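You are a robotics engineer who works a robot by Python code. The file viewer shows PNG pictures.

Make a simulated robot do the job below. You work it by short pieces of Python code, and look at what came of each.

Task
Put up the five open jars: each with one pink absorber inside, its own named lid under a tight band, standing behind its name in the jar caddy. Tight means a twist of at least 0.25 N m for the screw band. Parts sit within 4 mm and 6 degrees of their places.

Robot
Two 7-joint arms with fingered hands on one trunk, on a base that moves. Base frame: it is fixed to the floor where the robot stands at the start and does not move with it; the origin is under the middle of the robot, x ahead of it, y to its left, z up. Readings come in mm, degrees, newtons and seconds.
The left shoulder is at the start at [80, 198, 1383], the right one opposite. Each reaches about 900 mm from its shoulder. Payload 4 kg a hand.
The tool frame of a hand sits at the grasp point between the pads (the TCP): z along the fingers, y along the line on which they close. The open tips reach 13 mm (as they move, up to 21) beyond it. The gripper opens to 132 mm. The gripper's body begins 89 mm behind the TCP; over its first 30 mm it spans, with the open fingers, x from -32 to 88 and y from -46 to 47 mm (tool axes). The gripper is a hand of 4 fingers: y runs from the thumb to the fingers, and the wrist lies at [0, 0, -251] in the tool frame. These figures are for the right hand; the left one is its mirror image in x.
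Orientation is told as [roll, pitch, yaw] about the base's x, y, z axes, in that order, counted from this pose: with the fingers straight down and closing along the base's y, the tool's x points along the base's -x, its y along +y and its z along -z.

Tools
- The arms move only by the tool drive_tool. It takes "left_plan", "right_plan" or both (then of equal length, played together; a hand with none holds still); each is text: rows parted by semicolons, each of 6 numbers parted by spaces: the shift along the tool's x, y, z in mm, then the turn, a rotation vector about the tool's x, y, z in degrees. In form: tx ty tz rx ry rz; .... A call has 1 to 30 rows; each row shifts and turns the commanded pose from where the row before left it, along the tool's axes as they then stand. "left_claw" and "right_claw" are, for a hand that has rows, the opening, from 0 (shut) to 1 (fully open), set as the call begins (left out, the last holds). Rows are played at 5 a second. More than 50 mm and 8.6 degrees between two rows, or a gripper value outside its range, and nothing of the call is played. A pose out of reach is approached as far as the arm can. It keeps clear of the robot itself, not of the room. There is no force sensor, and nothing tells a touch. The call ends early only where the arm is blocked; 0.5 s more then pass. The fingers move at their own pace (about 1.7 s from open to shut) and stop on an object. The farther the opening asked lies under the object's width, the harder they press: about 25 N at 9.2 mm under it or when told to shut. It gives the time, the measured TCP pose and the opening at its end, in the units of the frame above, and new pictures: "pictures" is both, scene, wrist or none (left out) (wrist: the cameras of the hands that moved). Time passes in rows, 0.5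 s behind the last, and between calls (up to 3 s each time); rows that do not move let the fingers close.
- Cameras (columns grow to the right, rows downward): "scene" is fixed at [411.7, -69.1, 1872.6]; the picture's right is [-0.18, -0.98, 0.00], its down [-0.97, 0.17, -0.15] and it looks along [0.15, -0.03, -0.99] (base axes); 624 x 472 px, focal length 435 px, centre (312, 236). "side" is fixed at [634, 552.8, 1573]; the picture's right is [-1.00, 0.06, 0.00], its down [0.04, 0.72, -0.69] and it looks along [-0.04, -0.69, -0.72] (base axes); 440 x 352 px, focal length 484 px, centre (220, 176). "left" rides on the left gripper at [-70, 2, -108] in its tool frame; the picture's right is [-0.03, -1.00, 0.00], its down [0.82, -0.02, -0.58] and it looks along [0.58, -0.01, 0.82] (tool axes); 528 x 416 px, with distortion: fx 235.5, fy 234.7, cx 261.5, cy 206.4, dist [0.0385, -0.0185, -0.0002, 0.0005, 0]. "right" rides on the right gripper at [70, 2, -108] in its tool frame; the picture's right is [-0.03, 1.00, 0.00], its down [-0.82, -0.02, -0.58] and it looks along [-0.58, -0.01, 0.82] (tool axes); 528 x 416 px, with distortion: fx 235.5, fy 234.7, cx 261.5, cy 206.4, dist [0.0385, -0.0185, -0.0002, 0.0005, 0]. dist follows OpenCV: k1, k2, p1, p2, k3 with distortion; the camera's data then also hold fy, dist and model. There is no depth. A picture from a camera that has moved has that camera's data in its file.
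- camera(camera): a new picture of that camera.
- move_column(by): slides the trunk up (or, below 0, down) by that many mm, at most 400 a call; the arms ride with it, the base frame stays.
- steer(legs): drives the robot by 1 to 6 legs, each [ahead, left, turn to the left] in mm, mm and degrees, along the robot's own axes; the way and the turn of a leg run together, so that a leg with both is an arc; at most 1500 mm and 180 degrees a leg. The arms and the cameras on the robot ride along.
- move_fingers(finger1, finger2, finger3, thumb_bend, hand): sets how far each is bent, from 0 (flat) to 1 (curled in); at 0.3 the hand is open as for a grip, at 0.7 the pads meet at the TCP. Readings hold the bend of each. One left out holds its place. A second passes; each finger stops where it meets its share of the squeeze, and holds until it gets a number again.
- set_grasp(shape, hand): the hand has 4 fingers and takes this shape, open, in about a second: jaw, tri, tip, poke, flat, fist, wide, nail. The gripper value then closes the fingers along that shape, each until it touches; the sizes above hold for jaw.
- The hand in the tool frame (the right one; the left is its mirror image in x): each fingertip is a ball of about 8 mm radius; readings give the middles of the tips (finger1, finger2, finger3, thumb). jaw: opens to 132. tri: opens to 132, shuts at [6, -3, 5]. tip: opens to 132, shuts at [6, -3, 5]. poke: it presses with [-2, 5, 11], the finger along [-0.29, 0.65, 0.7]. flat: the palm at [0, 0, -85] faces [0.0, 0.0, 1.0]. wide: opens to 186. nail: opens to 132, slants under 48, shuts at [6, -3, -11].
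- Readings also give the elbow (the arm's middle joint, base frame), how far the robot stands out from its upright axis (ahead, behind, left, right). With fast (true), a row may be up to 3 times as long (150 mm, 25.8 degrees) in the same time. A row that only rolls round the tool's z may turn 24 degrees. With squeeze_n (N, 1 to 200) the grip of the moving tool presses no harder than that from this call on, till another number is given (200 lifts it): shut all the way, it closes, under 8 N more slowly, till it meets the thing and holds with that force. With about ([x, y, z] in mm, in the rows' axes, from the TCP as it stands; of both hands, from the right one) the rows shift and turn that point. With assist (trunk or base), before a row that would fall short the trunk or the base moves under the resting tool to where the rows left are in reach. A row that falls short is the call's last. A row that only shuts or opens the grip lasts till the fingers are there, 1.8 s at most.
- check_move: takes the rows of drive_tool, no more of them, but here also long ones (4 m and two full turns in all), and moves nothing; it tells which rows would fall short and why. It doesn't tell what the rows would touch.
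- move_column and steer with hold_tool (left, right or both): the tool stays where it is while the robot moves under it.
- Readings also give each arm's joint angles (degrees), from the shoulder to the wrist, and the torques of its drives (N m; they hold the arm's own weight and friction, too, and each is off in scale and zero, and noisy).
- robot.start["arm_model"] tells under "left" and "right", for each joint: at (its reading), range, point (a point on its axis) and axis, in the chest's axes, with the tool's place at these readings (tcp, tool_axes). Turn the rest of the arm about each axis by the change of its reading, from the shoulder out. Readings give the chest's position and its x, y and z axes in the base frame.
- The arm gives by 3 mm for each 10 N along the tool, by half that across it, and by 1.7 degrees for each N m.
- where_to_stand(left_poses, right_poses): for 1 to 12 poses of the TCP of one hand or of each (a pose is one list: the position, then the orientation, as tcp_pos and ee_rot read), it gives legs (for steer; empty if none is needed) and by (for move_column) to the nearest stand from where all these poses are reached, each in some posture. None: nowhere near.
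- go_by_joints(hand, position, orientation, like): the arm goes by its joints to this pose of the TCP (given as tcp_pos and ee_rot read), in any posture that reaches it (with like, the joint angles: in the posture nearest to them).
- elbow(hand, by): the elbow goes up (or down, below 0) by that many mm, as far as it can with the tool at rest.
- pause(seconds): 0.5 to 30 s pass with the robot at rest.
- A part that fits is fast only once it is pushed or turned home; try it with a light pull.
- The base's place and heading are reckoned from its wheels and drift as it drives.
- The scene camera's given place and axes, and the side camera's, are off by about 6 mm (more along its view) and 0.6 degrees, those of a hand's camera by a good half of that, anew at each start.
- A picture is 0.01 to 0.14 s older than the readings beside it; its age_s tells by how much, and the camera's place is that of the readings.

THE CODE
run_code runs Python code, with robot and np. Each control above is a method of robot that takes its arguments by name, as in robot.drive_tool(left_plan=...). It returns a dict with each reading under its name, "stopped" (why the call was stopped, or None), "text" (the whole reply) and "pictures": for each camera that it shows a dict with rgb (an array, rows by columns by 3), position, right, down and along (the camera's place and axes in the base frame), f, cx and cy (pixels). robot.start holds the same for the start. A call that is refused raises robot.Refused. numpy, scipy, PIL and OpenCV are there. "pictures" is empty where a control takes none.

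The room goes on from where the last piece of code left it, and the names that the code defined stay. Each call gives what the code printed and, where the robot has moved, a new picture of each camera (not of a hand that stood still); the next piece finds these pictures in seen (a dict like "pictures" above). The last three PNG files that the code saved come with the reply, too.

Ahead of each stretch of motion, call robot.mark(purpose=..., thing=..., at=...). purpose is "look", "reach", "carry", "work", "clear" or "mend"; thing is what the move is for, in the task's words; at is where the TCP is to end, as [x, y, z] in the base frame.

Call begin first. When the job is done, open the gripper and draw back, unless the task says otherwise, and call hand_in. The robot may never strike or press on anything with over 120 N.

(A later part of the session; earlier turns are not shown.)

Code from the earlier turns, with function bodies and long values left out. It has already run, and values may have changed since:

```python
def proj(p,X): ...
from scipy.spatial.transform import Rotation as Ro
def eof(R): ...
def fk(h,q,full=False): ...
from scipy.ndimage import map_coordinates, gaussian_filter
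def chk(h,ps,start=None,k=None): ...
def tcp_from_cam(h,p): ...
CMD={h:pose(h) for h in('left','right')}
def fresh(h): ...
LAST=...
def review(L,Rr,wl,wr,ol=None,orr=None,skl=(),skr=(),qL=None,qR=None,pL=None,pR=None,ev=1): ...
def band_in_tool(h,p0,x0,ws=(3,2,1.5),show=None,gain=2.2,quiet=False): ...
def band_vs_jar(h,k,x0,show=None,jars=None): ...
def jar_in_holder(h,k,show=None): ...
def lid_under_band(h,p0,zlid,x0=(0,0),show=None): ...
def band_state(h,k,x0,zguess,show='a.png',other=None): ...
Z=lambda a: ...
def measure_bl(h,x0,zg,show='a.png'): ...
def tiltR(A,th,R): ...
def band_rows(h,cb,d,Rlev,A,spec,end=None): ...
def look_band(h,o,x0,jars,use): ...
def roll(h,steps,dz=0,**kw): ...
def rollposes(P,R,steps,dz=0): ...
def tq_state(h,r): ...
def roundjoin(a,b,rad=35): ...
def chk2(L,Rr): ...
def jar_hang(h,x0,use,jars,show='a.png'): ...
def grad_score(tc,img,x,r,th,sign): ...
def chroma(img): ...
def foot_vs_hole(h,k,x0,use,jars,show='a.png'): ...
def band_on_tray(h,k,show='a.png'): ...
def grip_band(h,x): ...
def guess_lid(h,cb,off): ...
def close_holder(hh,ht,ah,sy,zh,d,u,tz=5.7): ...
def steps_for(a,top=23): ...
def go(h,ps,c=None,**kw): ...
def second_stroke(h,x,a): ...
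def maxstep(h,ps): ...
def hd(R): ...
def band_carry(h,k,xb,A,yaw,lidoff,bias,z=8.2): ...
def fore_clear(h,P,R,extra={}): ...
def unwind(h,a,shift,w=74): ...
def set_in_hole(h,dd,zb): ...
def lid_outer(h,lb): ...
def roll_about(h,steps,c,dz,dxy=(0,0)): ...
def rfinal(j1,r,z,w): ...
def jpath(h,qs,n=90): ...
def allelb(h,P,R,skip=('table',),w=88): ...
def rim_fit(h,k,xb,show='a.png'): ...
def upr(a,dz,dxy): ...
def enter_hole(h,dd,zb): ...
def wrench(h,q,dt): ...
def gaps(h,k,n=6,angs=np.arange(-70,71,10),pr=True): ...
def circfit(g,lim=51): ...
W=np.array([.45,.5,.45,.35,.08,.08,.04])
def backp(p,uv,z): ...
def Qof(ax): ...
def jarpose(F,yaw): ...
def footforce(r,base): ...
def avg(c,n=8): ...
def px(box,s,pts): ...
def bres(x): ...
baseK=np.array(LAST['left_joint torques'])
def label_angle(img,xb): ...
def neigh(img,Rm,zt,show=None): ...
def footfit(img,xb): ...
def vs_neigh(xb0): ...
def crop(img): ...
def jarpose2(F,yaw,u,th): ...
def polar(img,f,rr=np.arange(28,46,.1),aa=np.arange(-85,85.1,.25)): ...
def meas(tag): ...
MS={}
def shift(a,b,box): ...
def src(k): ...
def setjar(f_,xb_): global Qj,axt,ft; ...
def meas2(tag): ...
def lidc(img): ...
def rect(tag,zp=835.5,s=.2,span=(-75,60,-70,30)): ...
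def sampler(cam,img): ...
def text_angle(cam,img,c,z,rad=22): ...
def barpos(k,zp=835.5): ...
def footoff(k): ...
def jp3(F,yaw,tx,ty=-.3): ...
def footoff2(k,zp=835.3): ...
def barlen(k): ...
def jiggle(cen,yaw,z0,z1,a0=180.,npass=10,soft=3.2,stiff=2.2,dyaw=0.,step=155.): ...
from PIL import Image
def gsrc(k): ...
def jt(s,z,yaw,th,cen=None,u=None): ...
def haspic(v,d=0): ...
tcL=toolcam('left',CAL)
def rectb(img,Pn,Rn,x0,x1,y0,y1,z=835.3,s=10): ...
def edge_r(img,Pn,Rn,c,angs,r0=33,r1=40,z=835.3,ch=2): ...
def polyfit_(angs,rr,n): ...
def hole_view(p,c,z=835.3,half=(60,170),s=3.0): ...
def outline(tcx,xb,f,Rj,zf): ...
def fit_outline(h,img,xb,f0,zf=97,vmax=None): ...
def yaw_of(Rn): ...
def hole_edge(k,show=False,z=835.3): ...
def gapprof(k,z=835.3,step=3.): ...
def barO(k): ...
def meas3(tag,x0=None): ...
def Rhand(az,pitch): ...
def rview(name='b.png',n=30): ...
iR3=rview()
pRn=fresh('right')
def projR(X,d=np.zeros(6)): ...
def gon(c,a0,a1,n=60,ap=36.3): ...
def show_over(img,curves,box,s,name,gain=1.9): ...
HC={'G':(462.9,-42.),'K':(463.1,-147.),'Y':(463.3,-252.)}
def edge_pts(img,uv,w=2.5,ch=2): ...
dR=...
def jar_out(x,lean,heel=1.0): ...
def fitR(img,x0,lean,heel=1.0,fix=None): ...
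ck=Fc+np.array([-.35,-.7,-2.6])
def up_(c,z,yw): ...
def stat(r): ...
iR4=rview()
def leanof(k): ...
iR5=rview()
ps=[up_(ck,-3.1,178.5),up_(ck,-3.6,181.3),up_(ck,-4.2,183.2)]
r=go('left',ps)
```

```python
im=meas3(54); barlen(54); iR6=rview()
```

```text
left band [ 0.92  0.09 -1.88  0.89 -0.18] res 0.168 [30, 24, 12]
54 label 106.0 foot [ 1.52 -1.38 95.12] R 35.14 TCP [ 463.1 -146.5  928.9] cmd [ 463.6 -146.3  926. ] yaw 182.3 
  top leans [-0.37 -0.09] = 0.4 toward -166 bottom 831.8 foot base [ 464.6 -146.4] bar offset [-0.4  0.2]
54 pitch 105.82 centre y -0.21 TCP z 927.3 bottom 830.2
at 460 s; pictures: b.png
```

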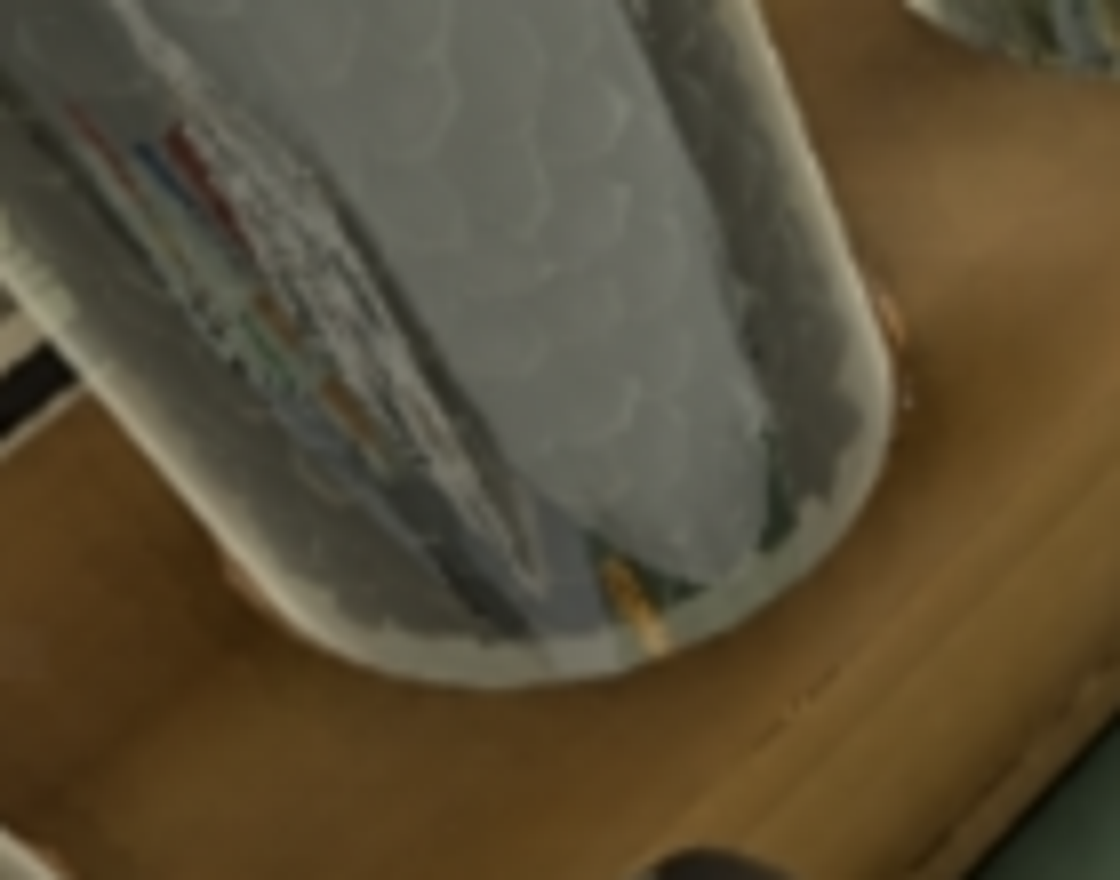

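```python
ps=[up_(ck,-2.2,183.2),up_(ck,-.9,183.4),up_(ck,-.4,184.2),up_(ck,-.4,185.4)]
r=go('left',ps,quiet=True); F,ez,t7=stat(r)
```

```text
F [-1.7  0.9  6. ] z 928.7 ez -1.1 twist 0.49 yaw 184.6
at 462 s; pictures: scene, side
```

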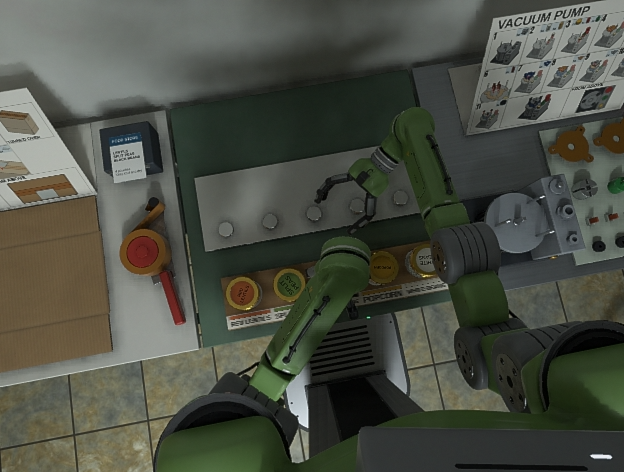

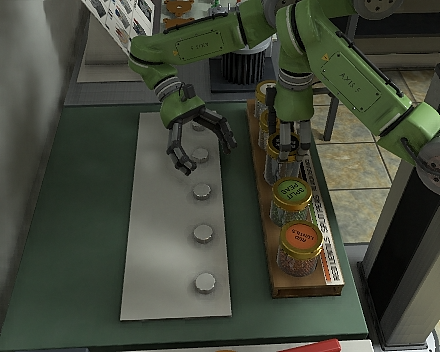

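```python
im=meas3(55); barlen(55); iR7=rview()
```

```text
left band [ 0.87  0.09 -1.6   0.62 -0.2 ] res 0.168 [30, 25, 14]
55 label 106.5 foot [ 1.44 -1.06 95.4 ] R 35.1 TCP [ 462.2 -146.6  928.7] cmd [ 463.5 -146.3  929.8] yaw 184.5 
  top leans [-0.3   0.23] = 0.4 toward 143 bottom 831.3 foot base [ 463.5 -147. ] bar offset [-0.6  -0.34]
55 pitch 105.44 centre y -0.56 TCP z 927.9 bottom 830.5
at 462 s; pictures: b.png
```

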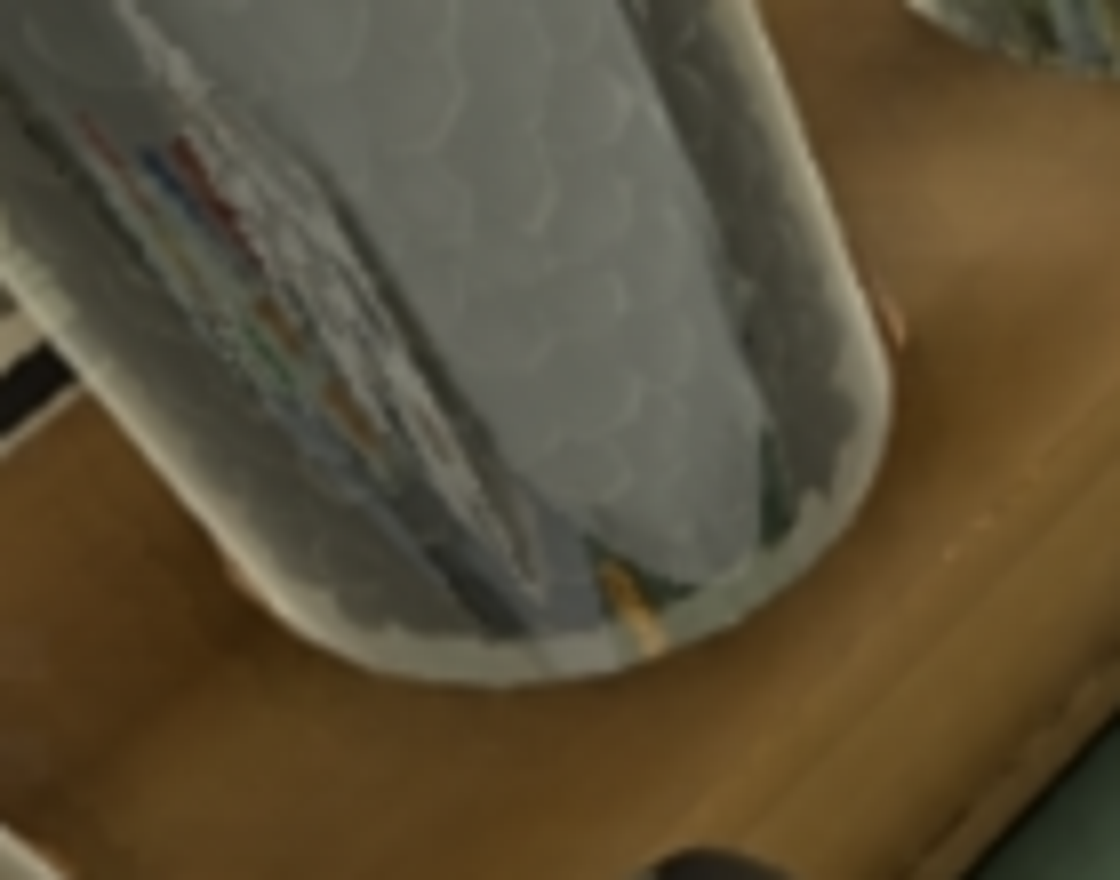

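```python
for yw in (187.0,188.4):
    r=go('left',[up_(ck,-.7,yw)],quiet=True); F,ez,t7=stat(r)
    if t7>.62: break
```

```text
F [-2.1  1.4  7.9] z 928.7 ez -0.8 twist 0.82 yaw 185.8
at 462 s; pictures: scene, side
```

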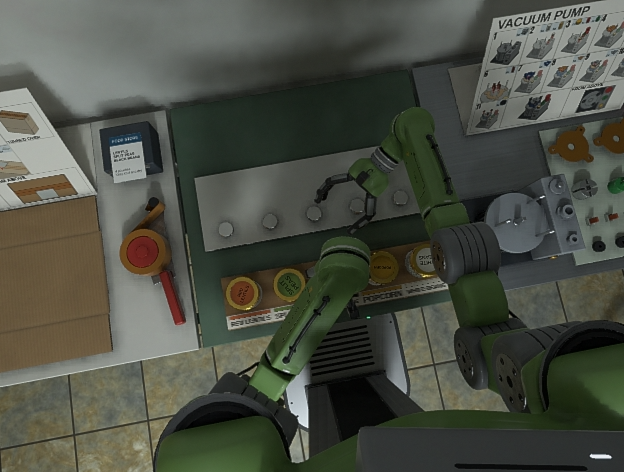

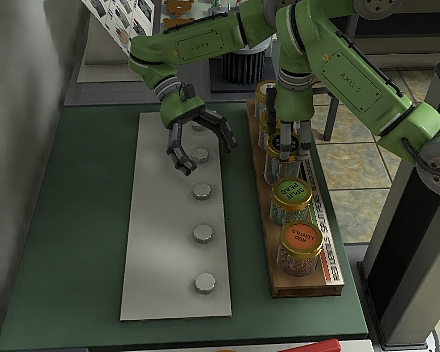

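```python
im=meas3(56); barlen(56); iR8=rview()
```

```text
left band [ 0.92  0.07 -1.64  0.67 -0.21] res 0.181 [30, 25, 11]
56 label 107.0 foot [ 1.57 -1.03 95.36] R 35.08 TCP [ 463.  -146.6  928.9] cmd [ 463.5 -146.3  929.5] yaw 185.7 
  top leans [-0.23  0.36] = 0.4 toward 123 bottom 831.5 foot base [ 464.3 -147.2] bar offset [-0.53 -0.23]
56 pitch 105.6 centre y -0.53 TCP z 927.7 bottom 830.4
at 462 s; pictures: b.png
```

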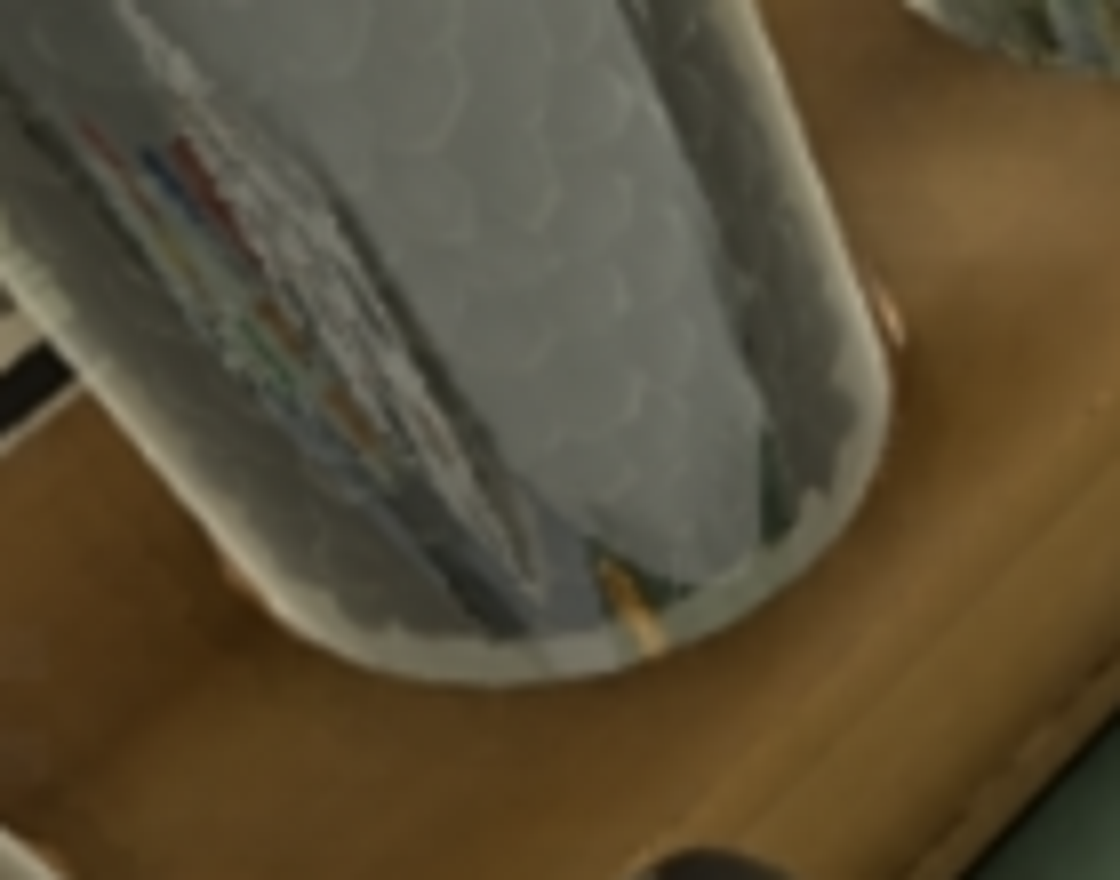

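```python
ps=[up_(ck,z,yw) for z,yw in ((-2.0,185.9),(-3.6,184.7),(-4.8,183.7),(-5.8,182.9),(-6.7,182.2),(-7.6,181.8),(-8.7,182.4),(-10,183.1))]
r=go('left',ps,quiet=True); F,ez,t7=stat(r)
```

```text
F [-1.8  1.2 22.4] z 927.2 ez 7.0 twist -0.17 yaw 183.5
at 464 s; pictures: scene, side
```

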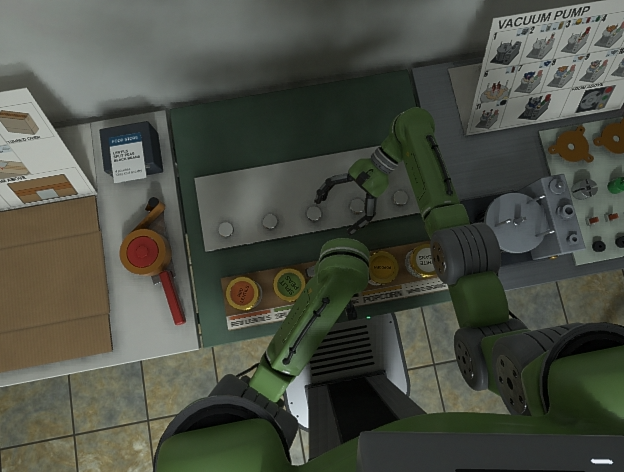

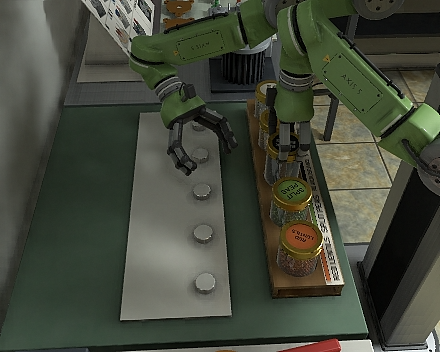

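```python
im=meas3(57); barlen(57); iR9=rview()
```

```text
left band [ 0.86  0.17 -2.3   1.02 -0.28] res 0.184 [30, 25, 13]
57 label 105.0 foot [ 0.9  -1.63 94.7 ] R 35.04 TCP [ 461.8 -145.4  928.4] cmd [ 463.6 -146.2  920.2] yaw 183.3 
  top leans [-0.32  0.26] = 0.4 toward 141 bottom 831.7 foot base [ 463.2 -145.9] bar offset [-0.72  0.11]
57 pitch 105.91 centre y -0.35 TCP z 926.7 bottom 830.0
at 464 s; pictures: b.png
```

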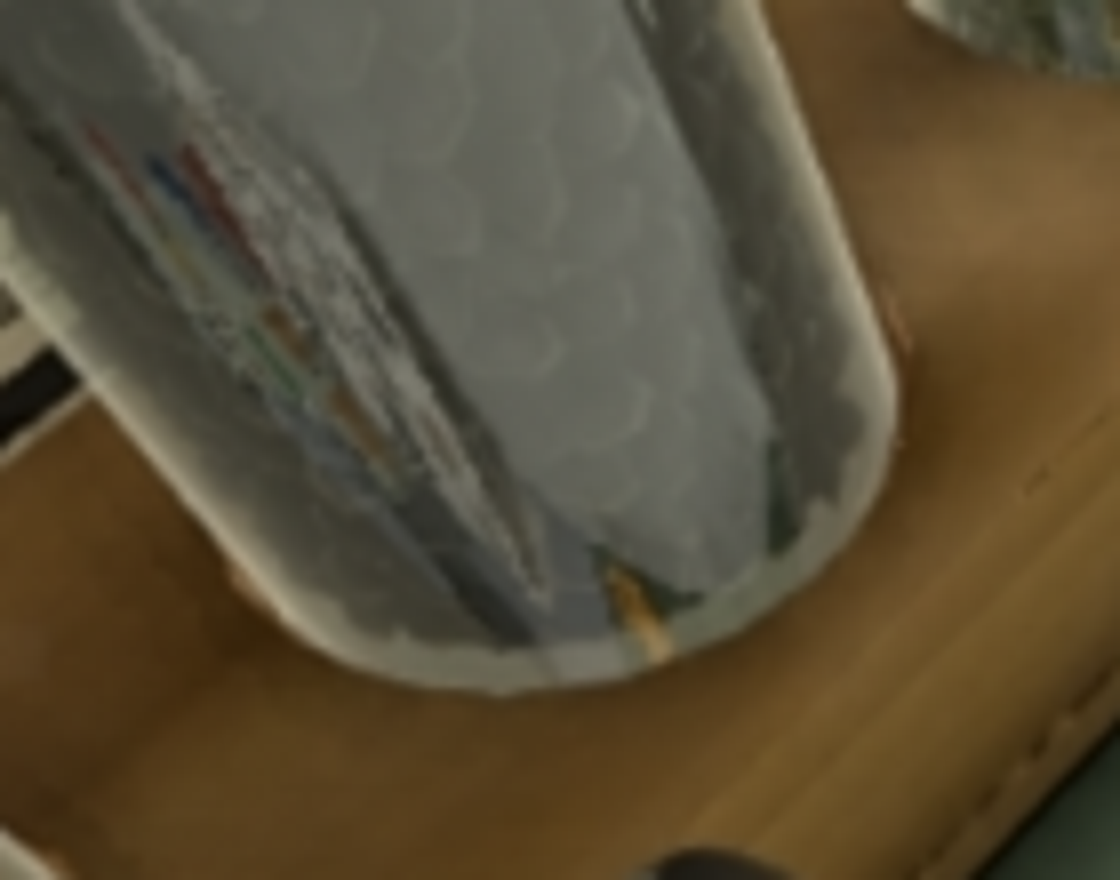

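```python
def pushp(c,fx,fy,z,yw,lean=(0,0),kx=1.9,ky=.85,tx=.95,ty=.3):
    """pose that bears with force (fx,fy) on the foot and leaves the jar leaning by `lean` (deg, base axes)"""
    ex=np.array([-np.cos(np.radians(yw)),-np.sin(np.radians(yw))]); ey=np.array([-np.sin(np.radians(yw)),np.cos(np.radians(yw))]); f=np.array([fx,fy])
    d=kx*(f@ex)*ex+ky*(f@ey)*ey; t=np.array(lean)-(tx*(f@ex)*ex+ty*(f@ey)*ey)+1e-6
    return jarpose2(c+np.r_[d,z],yw,np.r_[t/np.linalg.norm(t),0],np.linalg.norm(t))
u145=np.array([np.cos(np.radians(145)),np.sin(np.radians(145))])
seq=[(0,-6,183.1,0),(.8,-2.6,183.0,.3),(2,-1.3,182.7,.7),(3.2,-1.2,182.5,1.1),(4.2,-1.3,182.8,1.3),(4.4,-1.6,183.1,1.3)]
ps=[pushp(ck,*(f*u145),z,yw,l*u145) for f,z,yw,l in seq]
print([p[0].round(1).tolist() for p in ps],eof(ps[-1][1]))
robot.mark(purpose="work",thing="black beans jar, eased off the rim of its hole in the jar caddy",at=ps[-1][0].round().tolist())
r=go('left',ps,quiet=True); F,ez,t7=stat(r)
```

```text
[[463.6, -146.2, 924.2], [462.9, -145.8, 927.6], [462.1, -145.2, 928.9], [461.2, -144.5, 929.0], [460.7, -144.2, 928.9], [460.6, -144.1, 928.6]] [   0.69147534   -2.21917214 -176.89947583]
   F [ 4.7 -2.7  2.6] z 928.4 ez -0.2 twist -0.02 yaw 183.5
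at 466 s; pictures: scene, side
```

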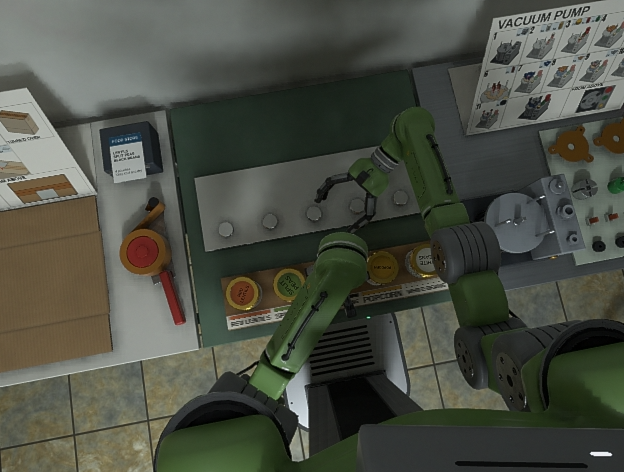

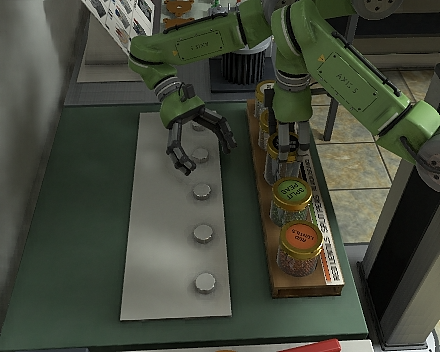

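```python
im=meas3(58); barlen(58); iR10=rview()
tiles=[]
for k in (51,52,53,54,56,57,58,44,48):
    an,rr,pf=hole_edge(k,z=833.5); t=np.clip(pf.transpose(1,0,2)[::-1]*2.6,0,255).astype(np.uint8)
    t=np.array(Image.fromarray(t).resize((456,260),Image.BICUBIC)); t[:,-3:]=255; t[-2:]=255; tiles.append(t)
Image.fromarray(np.vstack([np.hstack(tiles[i:i+3]) for i in (0,3,6)])).save('a.png')
```

```text
left band [ 0.85  0.49 -1.35  0.56  2.28] res 0.186 [30, 25, 12]
58 label 105.5 foot [ 4.72 -0.62 95.65] R 35.12 TCP [ 461.9 -144.4  929.1] cmd [ 460.6 -144.1  928.6] yaw 183.5 
  top leans [-0.46  0.66] = 0.8 toward 125 bottom 831.3 foot base [ 463.5 -145.9] bar offset [-0.61 -0.16]
58 pitch 105.75 centre y -0.53 TCP z 927.6 bottom 830.0
at 466 s; pictures: b.png, a.png
```

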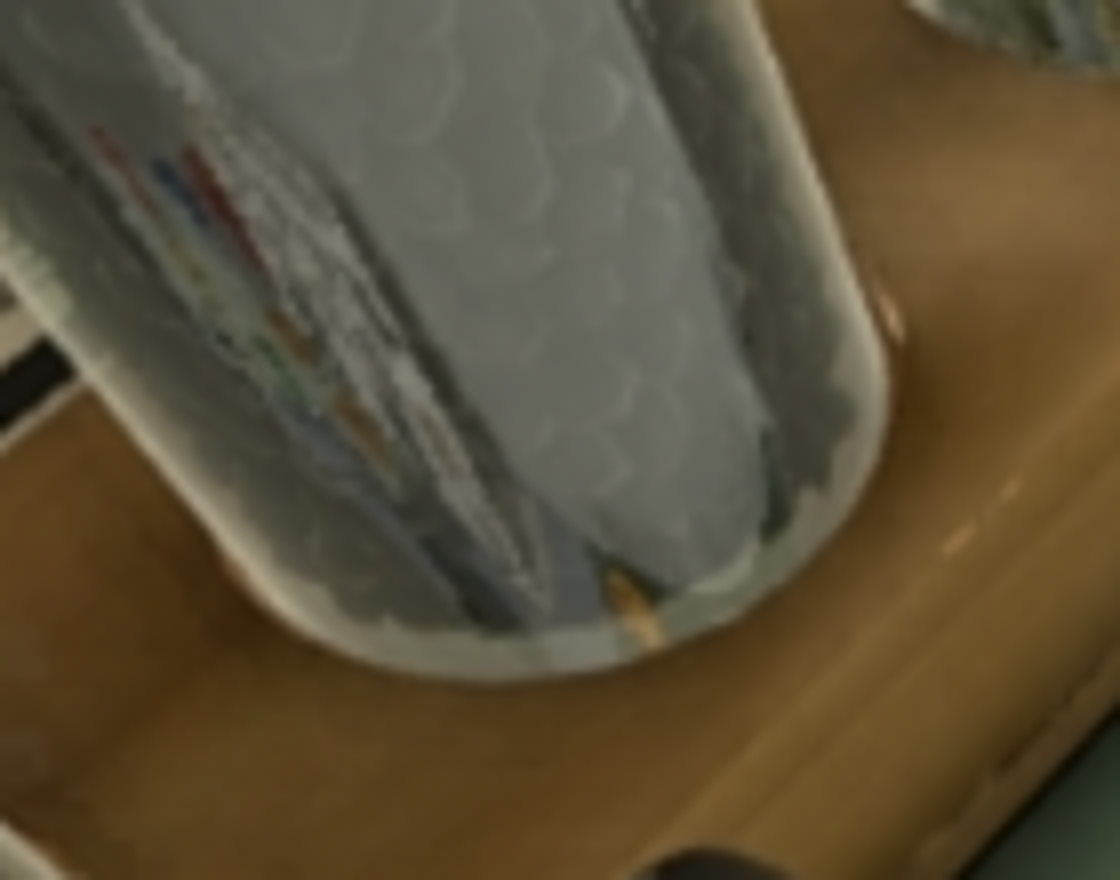

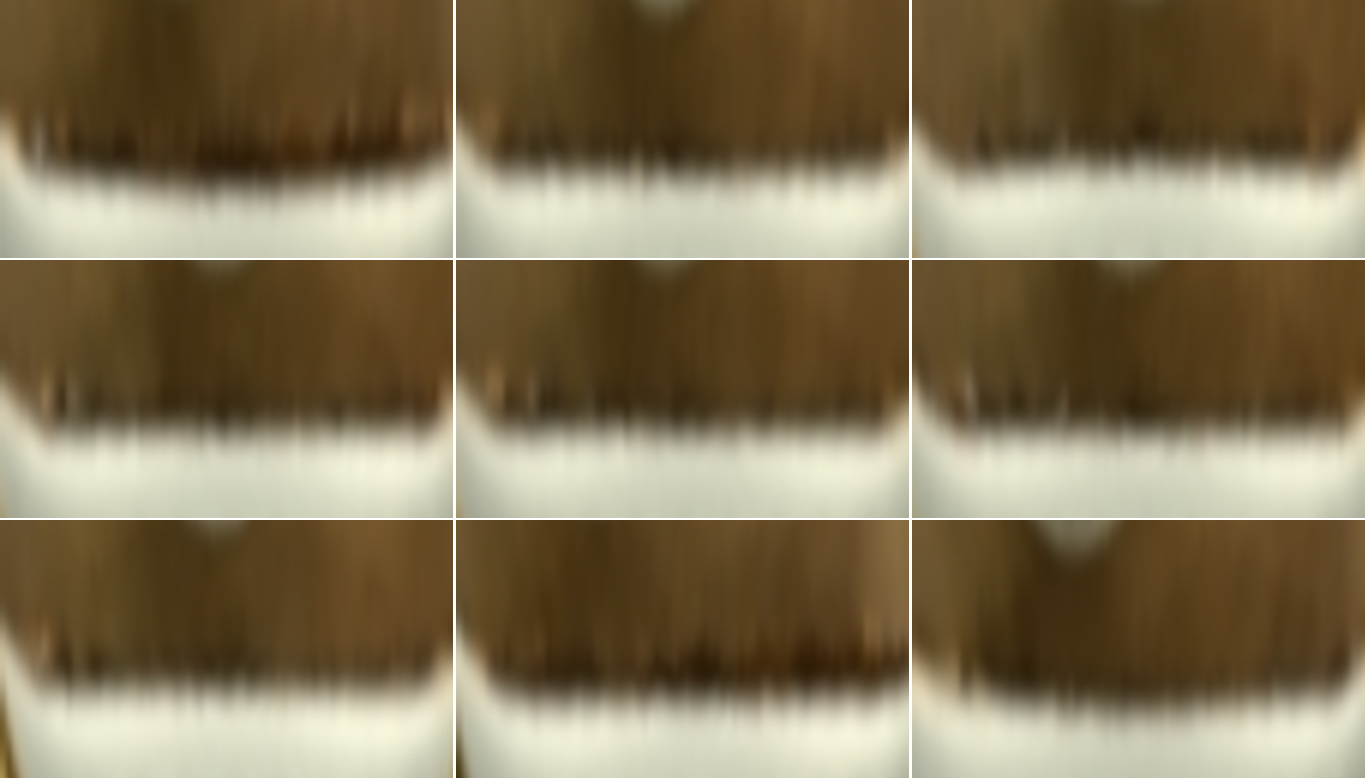

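```python
import cv2
def lidmap(k,s=.25):
    xb,f,_,img,Pn,Rn=MS[k]; g=np.arange(-22,22,s); X,Y=np.meshgrid(g,g); Rx=Ro.from_rotvec(np.radians([xb[3],xb[4],0]))
    Q=xb[:3]+Rx.apply(np.c_[X.ravel(),Y.ravel(),np.full(X.size,2.)]); uv=proj(tcL,Q)
    return map_coordinates(img.mean(2),uv[:,::-1].T,order=3).reshape(X.shape).astype(np.float32)
def relrot(a,b):
    m=np.zeros(a.shape,np.uint8); cv2.circle(m,(a.shape[0]//2,a.shape[0]//2),int(a.shape[0]*.49),255,-1)
    Wm=np.eye(2,3,dtype=np.float32); _,Wm=cv2.findTransformECC(a,b,Wm,cv2.MOTION_EUCLIDEAN,(3,100,1e-6),m,1); return np.degrees(np.arctan2(Wm[1,0],Wm[0,0]))
def barslope(k):
    R_i,xs,ys=rect(k,zp=835.3,span=(-60,-36,-45,45)); out=[]
    for y0 in np.arange(-42,40,6.):
        pr=R_i[(ys>y0)&(ys<y0+6)].mean((0,2)); w=np.clip(np.percentile(pr,50)*.7-pr,0,None); out.append((y0+3,w@xs/w.sum()))
    out=np.array(out); return np.degrees(np.polyfit(out[:,0],out[:,1],1)[0])
ref=lidmap(51)
for k in range(50,59):
    lr=relrot(ref,lidmap(k)); hy=yaw_of(MS[k][5]); bs=barslope(k)
    print(k,'hand read',round(hy,2),'bar slope',round(bs,2),'hand true',round(hy+bs,2),'lid rel',round(lr,2),'jar',round(hy+bs-lr+1,2),'or',round(hy+bs+lr+1,2))
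```

```text
50 hand read 201.61 bar slope -0.11 hand true 201.5 lid rel -0.25 jar 202.75 or 202.25
51 hand read 197.16 bar slope -0.13 hand true 197.02 lid rel -0.0 jar 198.02 or 198.02
52 hand read 186.47 bar slope -0.04 hand true 186.43 lid rel -0.61 jar 188.04 or 186.82
53 hand read 178.53 bar slope 0.05 hand true 178.58 lid rel -6.45 jar 186.03 or 173.14
54 hand read 182.3 bar slope 0.11 hand true 182.41 lid rel -2.98 jar 186.39 or 180.43
55 hand read 184.52 bar slope -0.03 hand true 184.49 lid rel -2.59 jar 188.08 or 182.9
56 hand read 185.71 bar slope -0.03 hand true 185.68 lid rel -1.94 jar 188.62 or 184.74
57 hand read 183.32 bar slope -0.14 hand true 183.19 lid rel -3.83 jar 188.02 or 180.35
58 hand read 183.45 bar slope -0.09 hand true 183.36 lid rel -3.41 jar 187.77 or 180.96
at 466 s; pictures: none, as the robot has not moved
```

```python
iLs=avg('left',80); pLs=fresh('left'); PLn,RLn=tcp_from_cam('left',pLs)
def rectv(img,pf,c,z,s=9,half=50):
    g=np.arange(-half,half,1/s); Y,X=np.meshgrid(c[1]-g,c[0]-g); uv=pf(np.c_[X.ravel(),Y.ravel(),np.full(X.size,z)])
    return np.stack([map_coordinates(img[...,j],uv[:,::-1].T,order=3).reshape(X.shape) for j in range(3)],-1)
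pfL=lambda X:proj(tcL,(np.asarray(X,float)-PLn)@RLn); pfR=lambda X:projR(X,dR)
iRs=avg('right',80)
T=[[np.clip(rectv(i_,pf,HC[k],z,s=4.6)*2.3,0,255).astype(np.uint8) for k in('G','K','Y')] for i_,pf,z in((iLs,pfL,834.),(iRs,pfR,835.3))]
Image.fromarray(np.vstack([np.hstack(t) for t in T])).save('a.png')
```

```text
at 466 s; pictures: a.png
```

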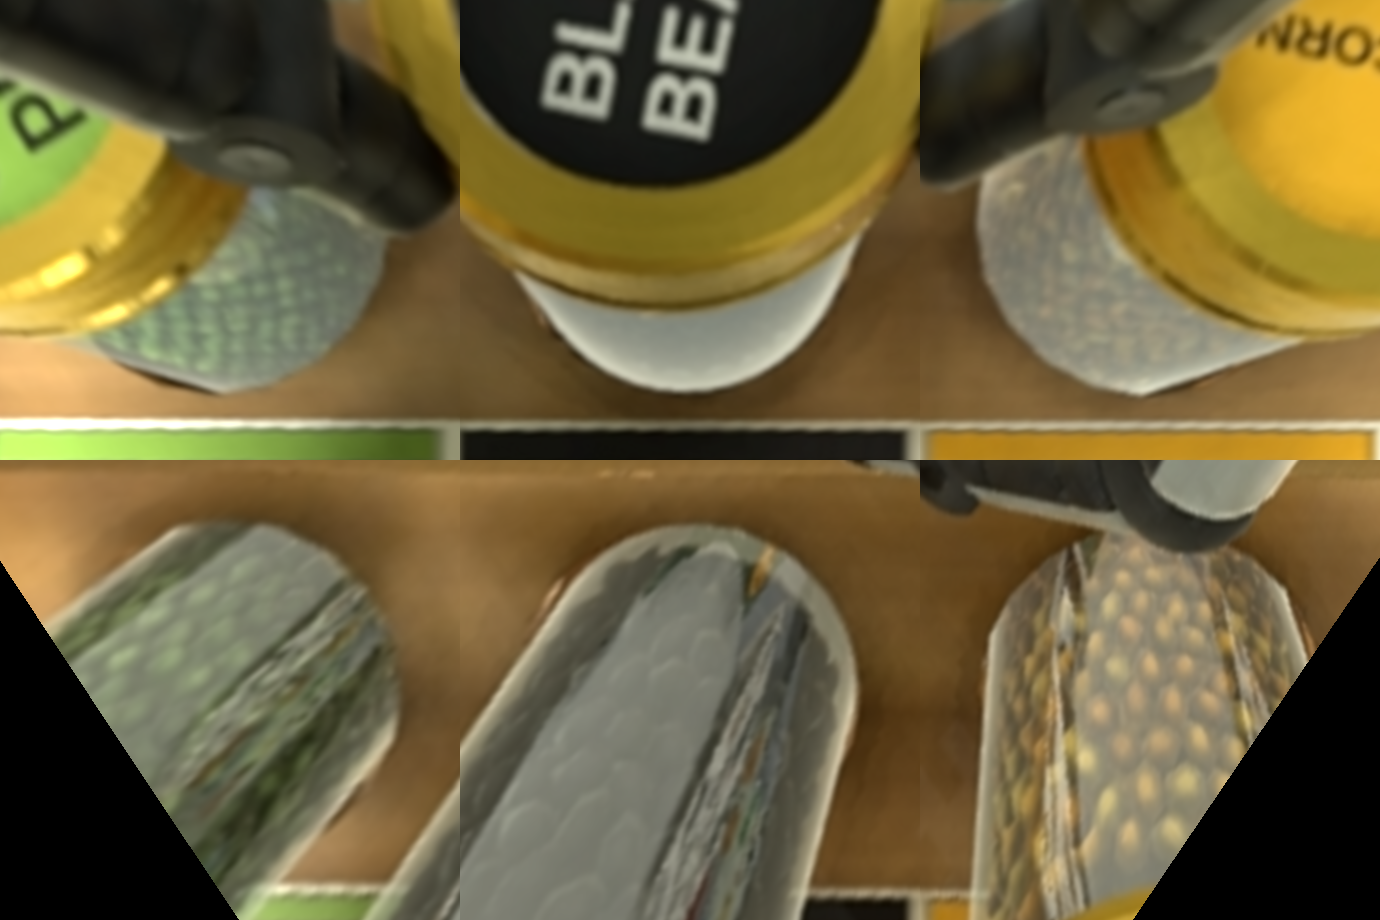

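```python
def plane_edge(img,pf,p,n,z,w=3.,ch=2,sgn=-1):
    t=np.arange(-w,w+.01,.05); X=np.c_[p[0]+t*n[0],p[1]+t*n[1],z+0*t]; v=map_coordinates((img[...,ch]/255.)**2.2,pf(X)[:,::-1].T,order=3); g=sgn*np.gradient(v); ww=np.clip(g-.35*g.max(),0,None); return ww@t/max(ww.sum(),1e-12)
def fit_hole(img,pf,c,a0,a1,z,ap=None):
    c=np.array(c,float); a_=36.3
    for it in range(3):
        an=np.arange(a0,a1,1.5); U=np.c_[np.cos(np.radians(an)),np.sin(np.radians(an))]; sh=1/np.cos(np.radians((an%18)-9))
        rr=np.array([a_*s+plane_edge(img,pf,c+u*a_*s,u,z,2.) for u,s in zip(U,sh)])
        if ap: x=np.linalg.lstsq(U,rr-ap*sh,rcond=None)[0]; a_=ap; e=np.std(rr-ap*sh-U@x)
        else: x=np.linalg.lstsq(np.c_[U,sh],rr,rcond=None)[0]; a_=x[2]; e=np.std(rr-np.c_[U,sh]@x)
        c=c+x[:2]
    return c,a_,e
def silh(img,pf,camp,c,z,side,s0,s1):
    d=np.array(camp[:2])-c; D=np.linalg.norm(d); a=np.arctan2(d[1],d[0])+side*np.arccos(35/D); n=np.array([np.cos(a),np.sin(a)]); t=(c+35*n-camp[:2]); t/=np.linalg.norm(t)
    ss=np.arange(s0,s1,1.); o=np.array([plane_edge(img,pf,c+35*n+t*s,n,z) for s in ss]); k=np.polyfit(ss,o,1)
    return round(np.degrees(a)%360),round(35+np.mean(o),2),round(35+k[1],2),round(np.std(o-np.polyval(k,ss)),2)
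camR=np.array(pRn['position']); camL=np.array(pLs['position'])
for nm,img,pf,camp,z,specs in (('R',iRs,pfR,camR,835.3,(('G',-92,8,(2,25)),('K',-72,-5,(3,30)))),('L',iLs,pfL,camL,834.,(('G',184,262,(2,22)),('Y',84,176,(2,25))))):
    for k,a0,a1,sr in specs:
        c,a_,e=fit_hole(img,pf,HC[k],a0,a1,z); c2,_,e2=fit_hole(img,pf,HC[k],a0,a1,z,36.3)
        print(nm,k,'free',c.round(2),round(a_,2),round(e,2),'| ap36.3',c2.round(2),round(e2,2),'silh',[silh(img,pf,camp,c2,z,s,*sr) for s in(1,-1)])
```

```text
R G free [463.09 -42.04] 35.88 0.57 | ap36.3 [462.73 -41.78] 0.53 silh [(37, np.float64(35.75), np.float64(36.13), np.float64(0.72)), (233, np.float64(34.29), np.float64(34.44), np.float64(0.08))]
R K free [ 462.98 -146.84] 36.03 0.11 | ap36.3 [ 462.75 -146.66] 0.11 silh [(56, np.float64(34.54), np.float64(34.25), np.float64(0.08)), (257, np.float64(35.26), np.float64(35.66), np.float64(0.05))]
L G free [465.79 -38.2 ] 37.85 0.11 | ap36.3 [464.56 -39.33] 0.15 silh [(312, np.float64(35.25), np.float64(33.97), np.float64(1.74)), (163, np.float64(35.02), np.float64(34.89), np.float64(0.64))]
L Y free [ 465.12 -251.88] 37.1 0.1 | ap36.3 [ 464.55 -251.19] 0.12 silh [(197, np.float64(34.52), np.float64(34.65), np.float64(0.06)), (50, np.float64(34.75), np.float64(34.42), np.float64(2.12))]
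at 466 s; pictures: none, as the robot has not moved
```

```python
ps=[pushp(ck,*(2*u145),-3,183.0,.6*u145),up_(ck,-5,182.4),up_(ck,-6.2,181.6),up_(ck,-6.6,180.9),up_(ck,-6.9,180.2),up_(ck,-7.2,179.6)]
robot.mark(purpose="work",thing="black beans jar, turned and pressed into its hole in the jar caddy",at=ps[-1][0].round().tolist())
r=go('left',ps,quiet=True); F,ez,t7=stat(r)
```

```text
F [-0.1  0.  12.7] z 928.1 ez 5.1 twist -0.7 yaw 181.3
at 467 s; pictures: scene, side
```

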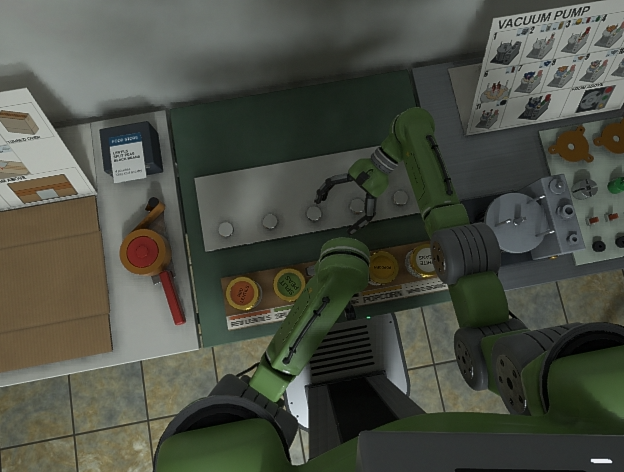

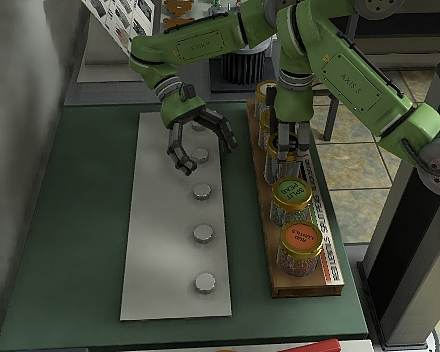

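```python
def psi(k): return round(yaw_of(MS[k][5])+barslope(k)-relrot(ref,lidmap(k))+1,2)
im=meas3(59); barlen(59); iR11=rview(); print('jar yaw',psi(59))
```

```text
left band [ 0.5   0.22 -2.38  0.86 -0.22] res 0.171 [30, 25, 15]
59 label 104.0 foot [ 1.17 -1.4  94.62] R 35.08 TCP [ 461.1 -146.3  928.7] cmd [ 463.6 -146.2  923. ] yaw 181.2 
  top leans [-0.66  0.22] = 0.7 toward 162 bottom 832.1 foot base [ 462.7 -146.8] bar offset [-0.74  0.1 ]
59 pitch 106.1 centre y -0.45 TCP z 926.6 bottom 830.0
jar yaw 187.19
at 467 s; pictures: b.png
```

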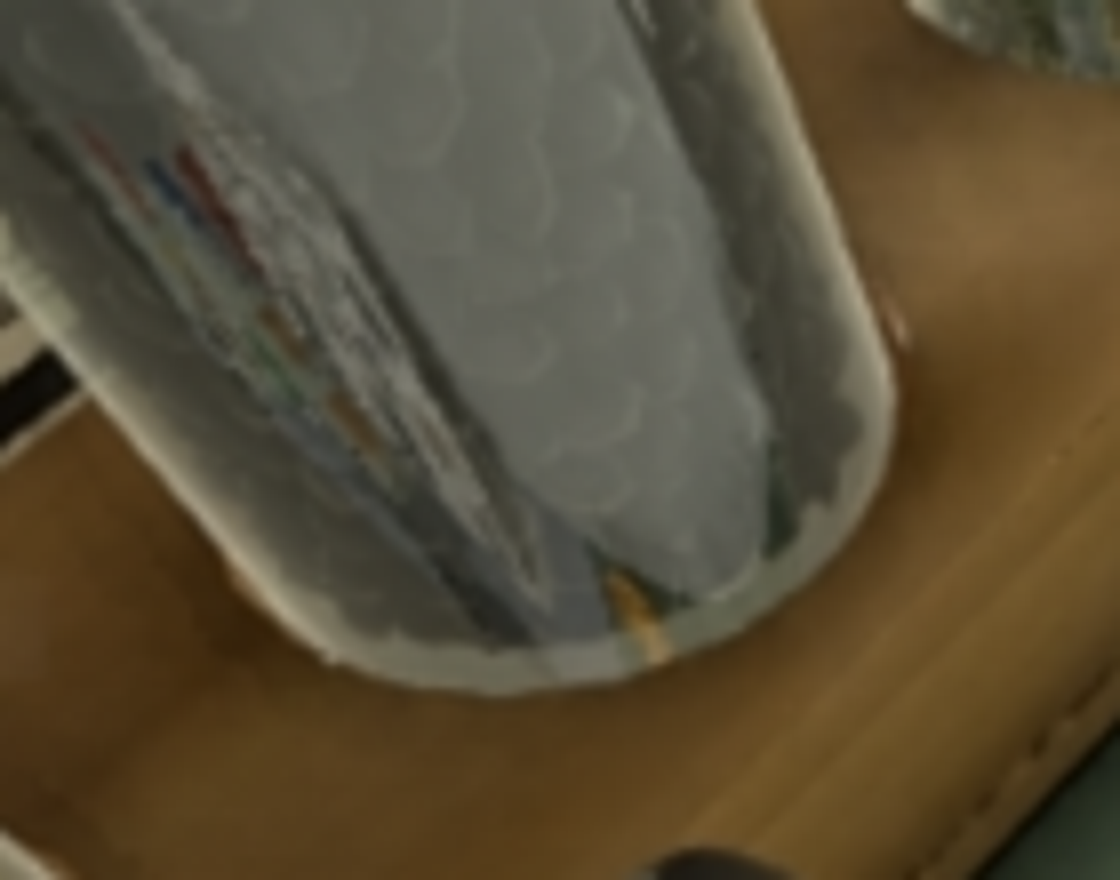

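```python
def shift(a,b,box):
    A=a[box[1]:box[3],box[0]:box[2]].mean(2).astype(np.float32); B=b[box[1]:box[3],box[0]:box[2]].mean(2).astype(np.float32)
    Wm=np.eye(2,3,dtype=np.float32); _,Wm=cv2.findTransformECC(A,B,Wm,cv2.MOTION_TRANSLATION,(3,100,1e-6),None,1); return Wm[:,2].round(2)
boxes={'G':(178,0,262,50),'Y':(0,140,60,200),'strip':(30,70,68,108),'peg2':(350,65,410,120),'peg3':(290,150,345,208),'finger':(340,130,440,190)}
for nm,i_ in (('52',iR4),('53',iR5),('54',iR6),('55',iR7),('56',iR8),('57',iR9),('58',iR10),('59',iR11)):
    print(nm,{k:shift(iR3,i_,b).tolist() for k,b in boxes.items()})
```

```text
52 {'G': [0.17000000178813934, -0.05000000074505806], 'Y': [0.2800000011920929, 0.10000000149011612], 'strip': [0.07000000029802322, 0.05000000074505806], 'peg2': [0.12999999523162842, 0.03999999910593033], 'peg3': [0.25, 0.07000000029802322], 'finger': [-0.009999999776482582, -0.019999999552965164]}
53 {'G': [0.4300000071525574, 0.23000000417232513], 'Y': [0.07000000029802322, 0.25], 'strip': [0.2800000011920929, 0.23999999463558197], 'peg2': [0.4099999964237213, -0.029999999329447746], 'peg3': [0.49000000953674316, 0.15000000596046448], 'finger': [0.009999999776482582, -0.019999999552965164]}
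54 {'G': [0.46000000834465027, 0.3799999952316284], 'Y': [0.30000001192092896, 0.5299999713897705], 'strip': [0.30000001192092896, 0.28999999165534973], 'peg2': [0.4300000071525574, 0.4000000059604645], 'peg3': [0.41999998688697815, 0.36000001430511475], 'finger': [-0.009999999776482582, -0.019999999552965164]}
55 {'G': [0.4399999976158142, 0.23000000417232513], 'Y': [0.3100000023841858, 0.10000000149011612], 'strip': [0.3799999952316284, 0.03999999910593033], 'peg2': [0.23999999463558197, 0.1599999964237213], 'peg3': [0.3700000047683716, 0.14000000059604645], 'finger': [0.009999999776482582, -0.019999999552965164]}
56 {'G': [0.23000000417232513, 0.11999999731779099], 'Y': [-0.05999999865889549, 0.11999999731779099], 'strip': [0.07999999821186066, 0.09000000357627869], 'peg2': [0.17000000178813934, 0.14000000059604645], 'peg3': [0.1899999976158142, 0.1899999976158142], 'finger': [0.029999999329447746, -0.009999999776482582]}
57 {'G': [0.9800000190734863, 0.8199999928474426], 'Y': [1.190000057220459, 1.4199999570846558], 'strip': [0.7699999809265137, 0.7900000214576721], 'peg2': [0.8299999833106995, 1.1399999856948853], 'peg3': [1.0199999809265137, 1.1699999570846558], 'finger': [0.03999999910593033, 0.0]}
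58 {'G': [0.15000000596046448, -0.20999999344348907], 'Y': [-0.05999999865889549, -0.6800000071525574], 'strip': [0.23999999463558197, -0.4300000071525574], 'peg2': [-0.009999999776482582, -0.3499999940395355], 'peg3': [-0.019999999552965164, -0.33000001311302185], 'finger': [0.029999999329447746, -0.009999999776482582]}
59 {'G': [0.8899999856948853, 0.9200000166893005], 'Y': [0.9900000095367432, 1.5299999713897705], 'strip': [0.6100000143051147, 0.9399999976158142], 'peg2': [0.800000011920929, 1.1699999570846558], 'peg3': [0.8899999856948853, 1.2599999904632568], 'finger': [0.05999999865889549, 0.009999999776482582]}
at 467 s; pictures: none, as the robot has not moved
```

```python
def wrench(r):
    q=np.array(r['left_joint angles'],float); p,r_,pts,axs=fk('left',q,True); dt=np.array(r['left_joint torques'])-baseK
    X=p+r_@np.array([1,0,95.]); Jm=np.c_[np.cross(axs,(X-pts)/1000),axs[:,2]]; return np.linalg.lstsq(Jm/W[:,None],-dt/W,rcond=None)[0]
def stat(r):
    w=wrench(r); ez=r['left_tcp_pos'][2]-CMD['left'][0][2]; t7=r['left_joint torques'][6]+.25
    print('   t',round(r['clock'],1) if 'clock' in r else '','F',w[:3].round(1),'Mz',w[3].round(2),'z',round(r['left_tcp_pos'][2],1),'ez',round(ez,1),'twist',round(t7,2),'yaw',round(r['left_ee_rot'][2]%360,1)); return w,ez,t7
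full=[up_(ck,-2,yw) for yw in (175,168,161,154,147,140,133,126,119)]+[up_(ck,-25,119)]
ok=chk('left',full); review(full,None,64,88,skl=('table',),ev=2)
ps=[up_(ck,-4.5,181.4),up_(ck,-.5,182.4),up_(ck,3,182.3),up_(ck,4.2,180.8),up_(ck,3,179),up_(ck,.3,178),up_(ck,-1.8,177.3),up_(ck,-2.6,175.8),up_(ck,-2.8,174)]
robot.mark(purpose="work",thing="black beans jar, turned lightly on in its hole in the jar caddy",at=ps[-1][0].round().tolist())
r=go('left',ps,quiet=True); w,ez,t7=stat(r)
```

```text
left 10 1 every row is in reach
0 L [464, -146, 928] [-43, -52, 78, 90, 67, -155, 15] ('cG', 23) | R [615, -185, 866] [0, 4, 66, 4, 99, -138, 19] ('tray', 32) | LR 83
2 L [464, -146, 928] [-43, -50, 76, 91, 70, -159, 4] ('cG', 20) | R [615, -185, 866] [0, 4, 66, 4, 99, -138, 19] ('tray', 32) | LR 92
4 L [464, -146, 928] [-43, -49, 74, 92, 73, -162, -7] ('cG', 20) | R [615, -185, 866] [0, 4, 66, 4, 99, -138, 19] ('tray', 32) | LR 96
6 L [464, -145, 928] [-43, -48, 74, 93, 75, -164, -19] ('cG', 25) | R [615, -185, 866] [0, 4, 66, 4, 99, -138, 19] ('tray', 32) | LR 87
8 L [465, -145, 928] [-43, -48, 74, 92, 75, -164, -33] ('cG', 32) | R [615, -185, 866] [0, 4, 66, 4, 99, -138, 19] ('tray', 32) | LR 78
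9 L [465, -145, 905] [-43, -43, 64, 96, 72, -161, -36] ('cG', 28) | R [615, -185, 866] [0, 4, 66, 4, 99, -138, 19] ('tray', 32) | LR 70
   t 469.1 F [-0.   0.9 11. ] Mz 0.49 z 930.5 ez 3.1 twist -0.48 yaw 174.9
at 469 s; pictures: scene, left, side
```

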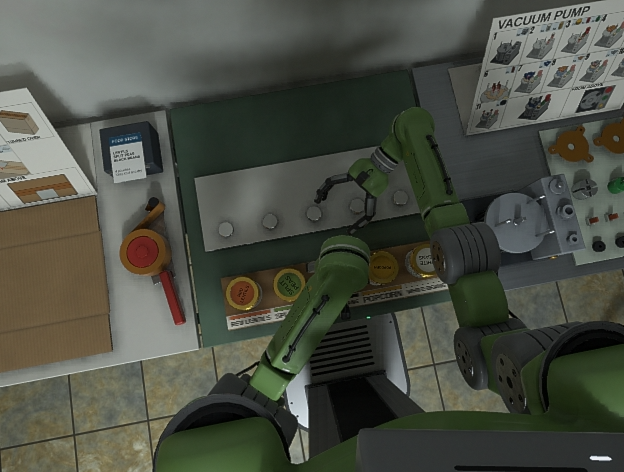

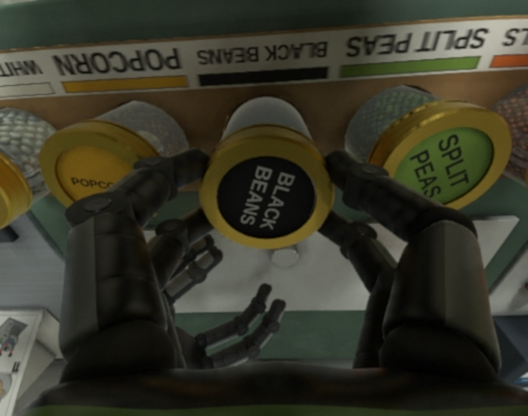

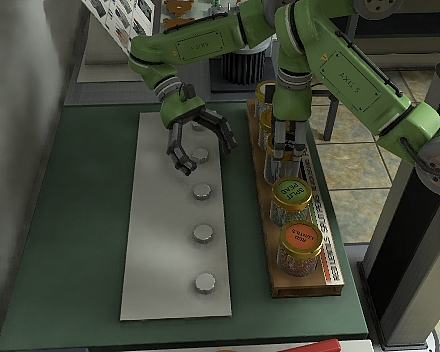

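```python
im=meas3(60); barlen(60); iR12=rview(); print('jar yaw',psi(60))
```

```text
left band [ 0.74  0.27 -2.06  1.33 -0.35] res 0.159 [30, 25, 15]
60 label 105.0 foot [ 1.14 -1.43 94.94] R 35.01 TCP [ 463.6 -145.3  931.5] cmd [ 463.6 -146.1  927.4] yaw 174.8 
  top leans [-0.29  0.11] = 0.3 toward 160 bottom 834.6 foot base [ 464.8 -145.7] bar offset [0.62 1.01]
60 pitch 106.13 centre y 0.45 TCP z 929.4 bottom 832.4
jar yaw 180.36
at 469 s; pictures: b.png
```

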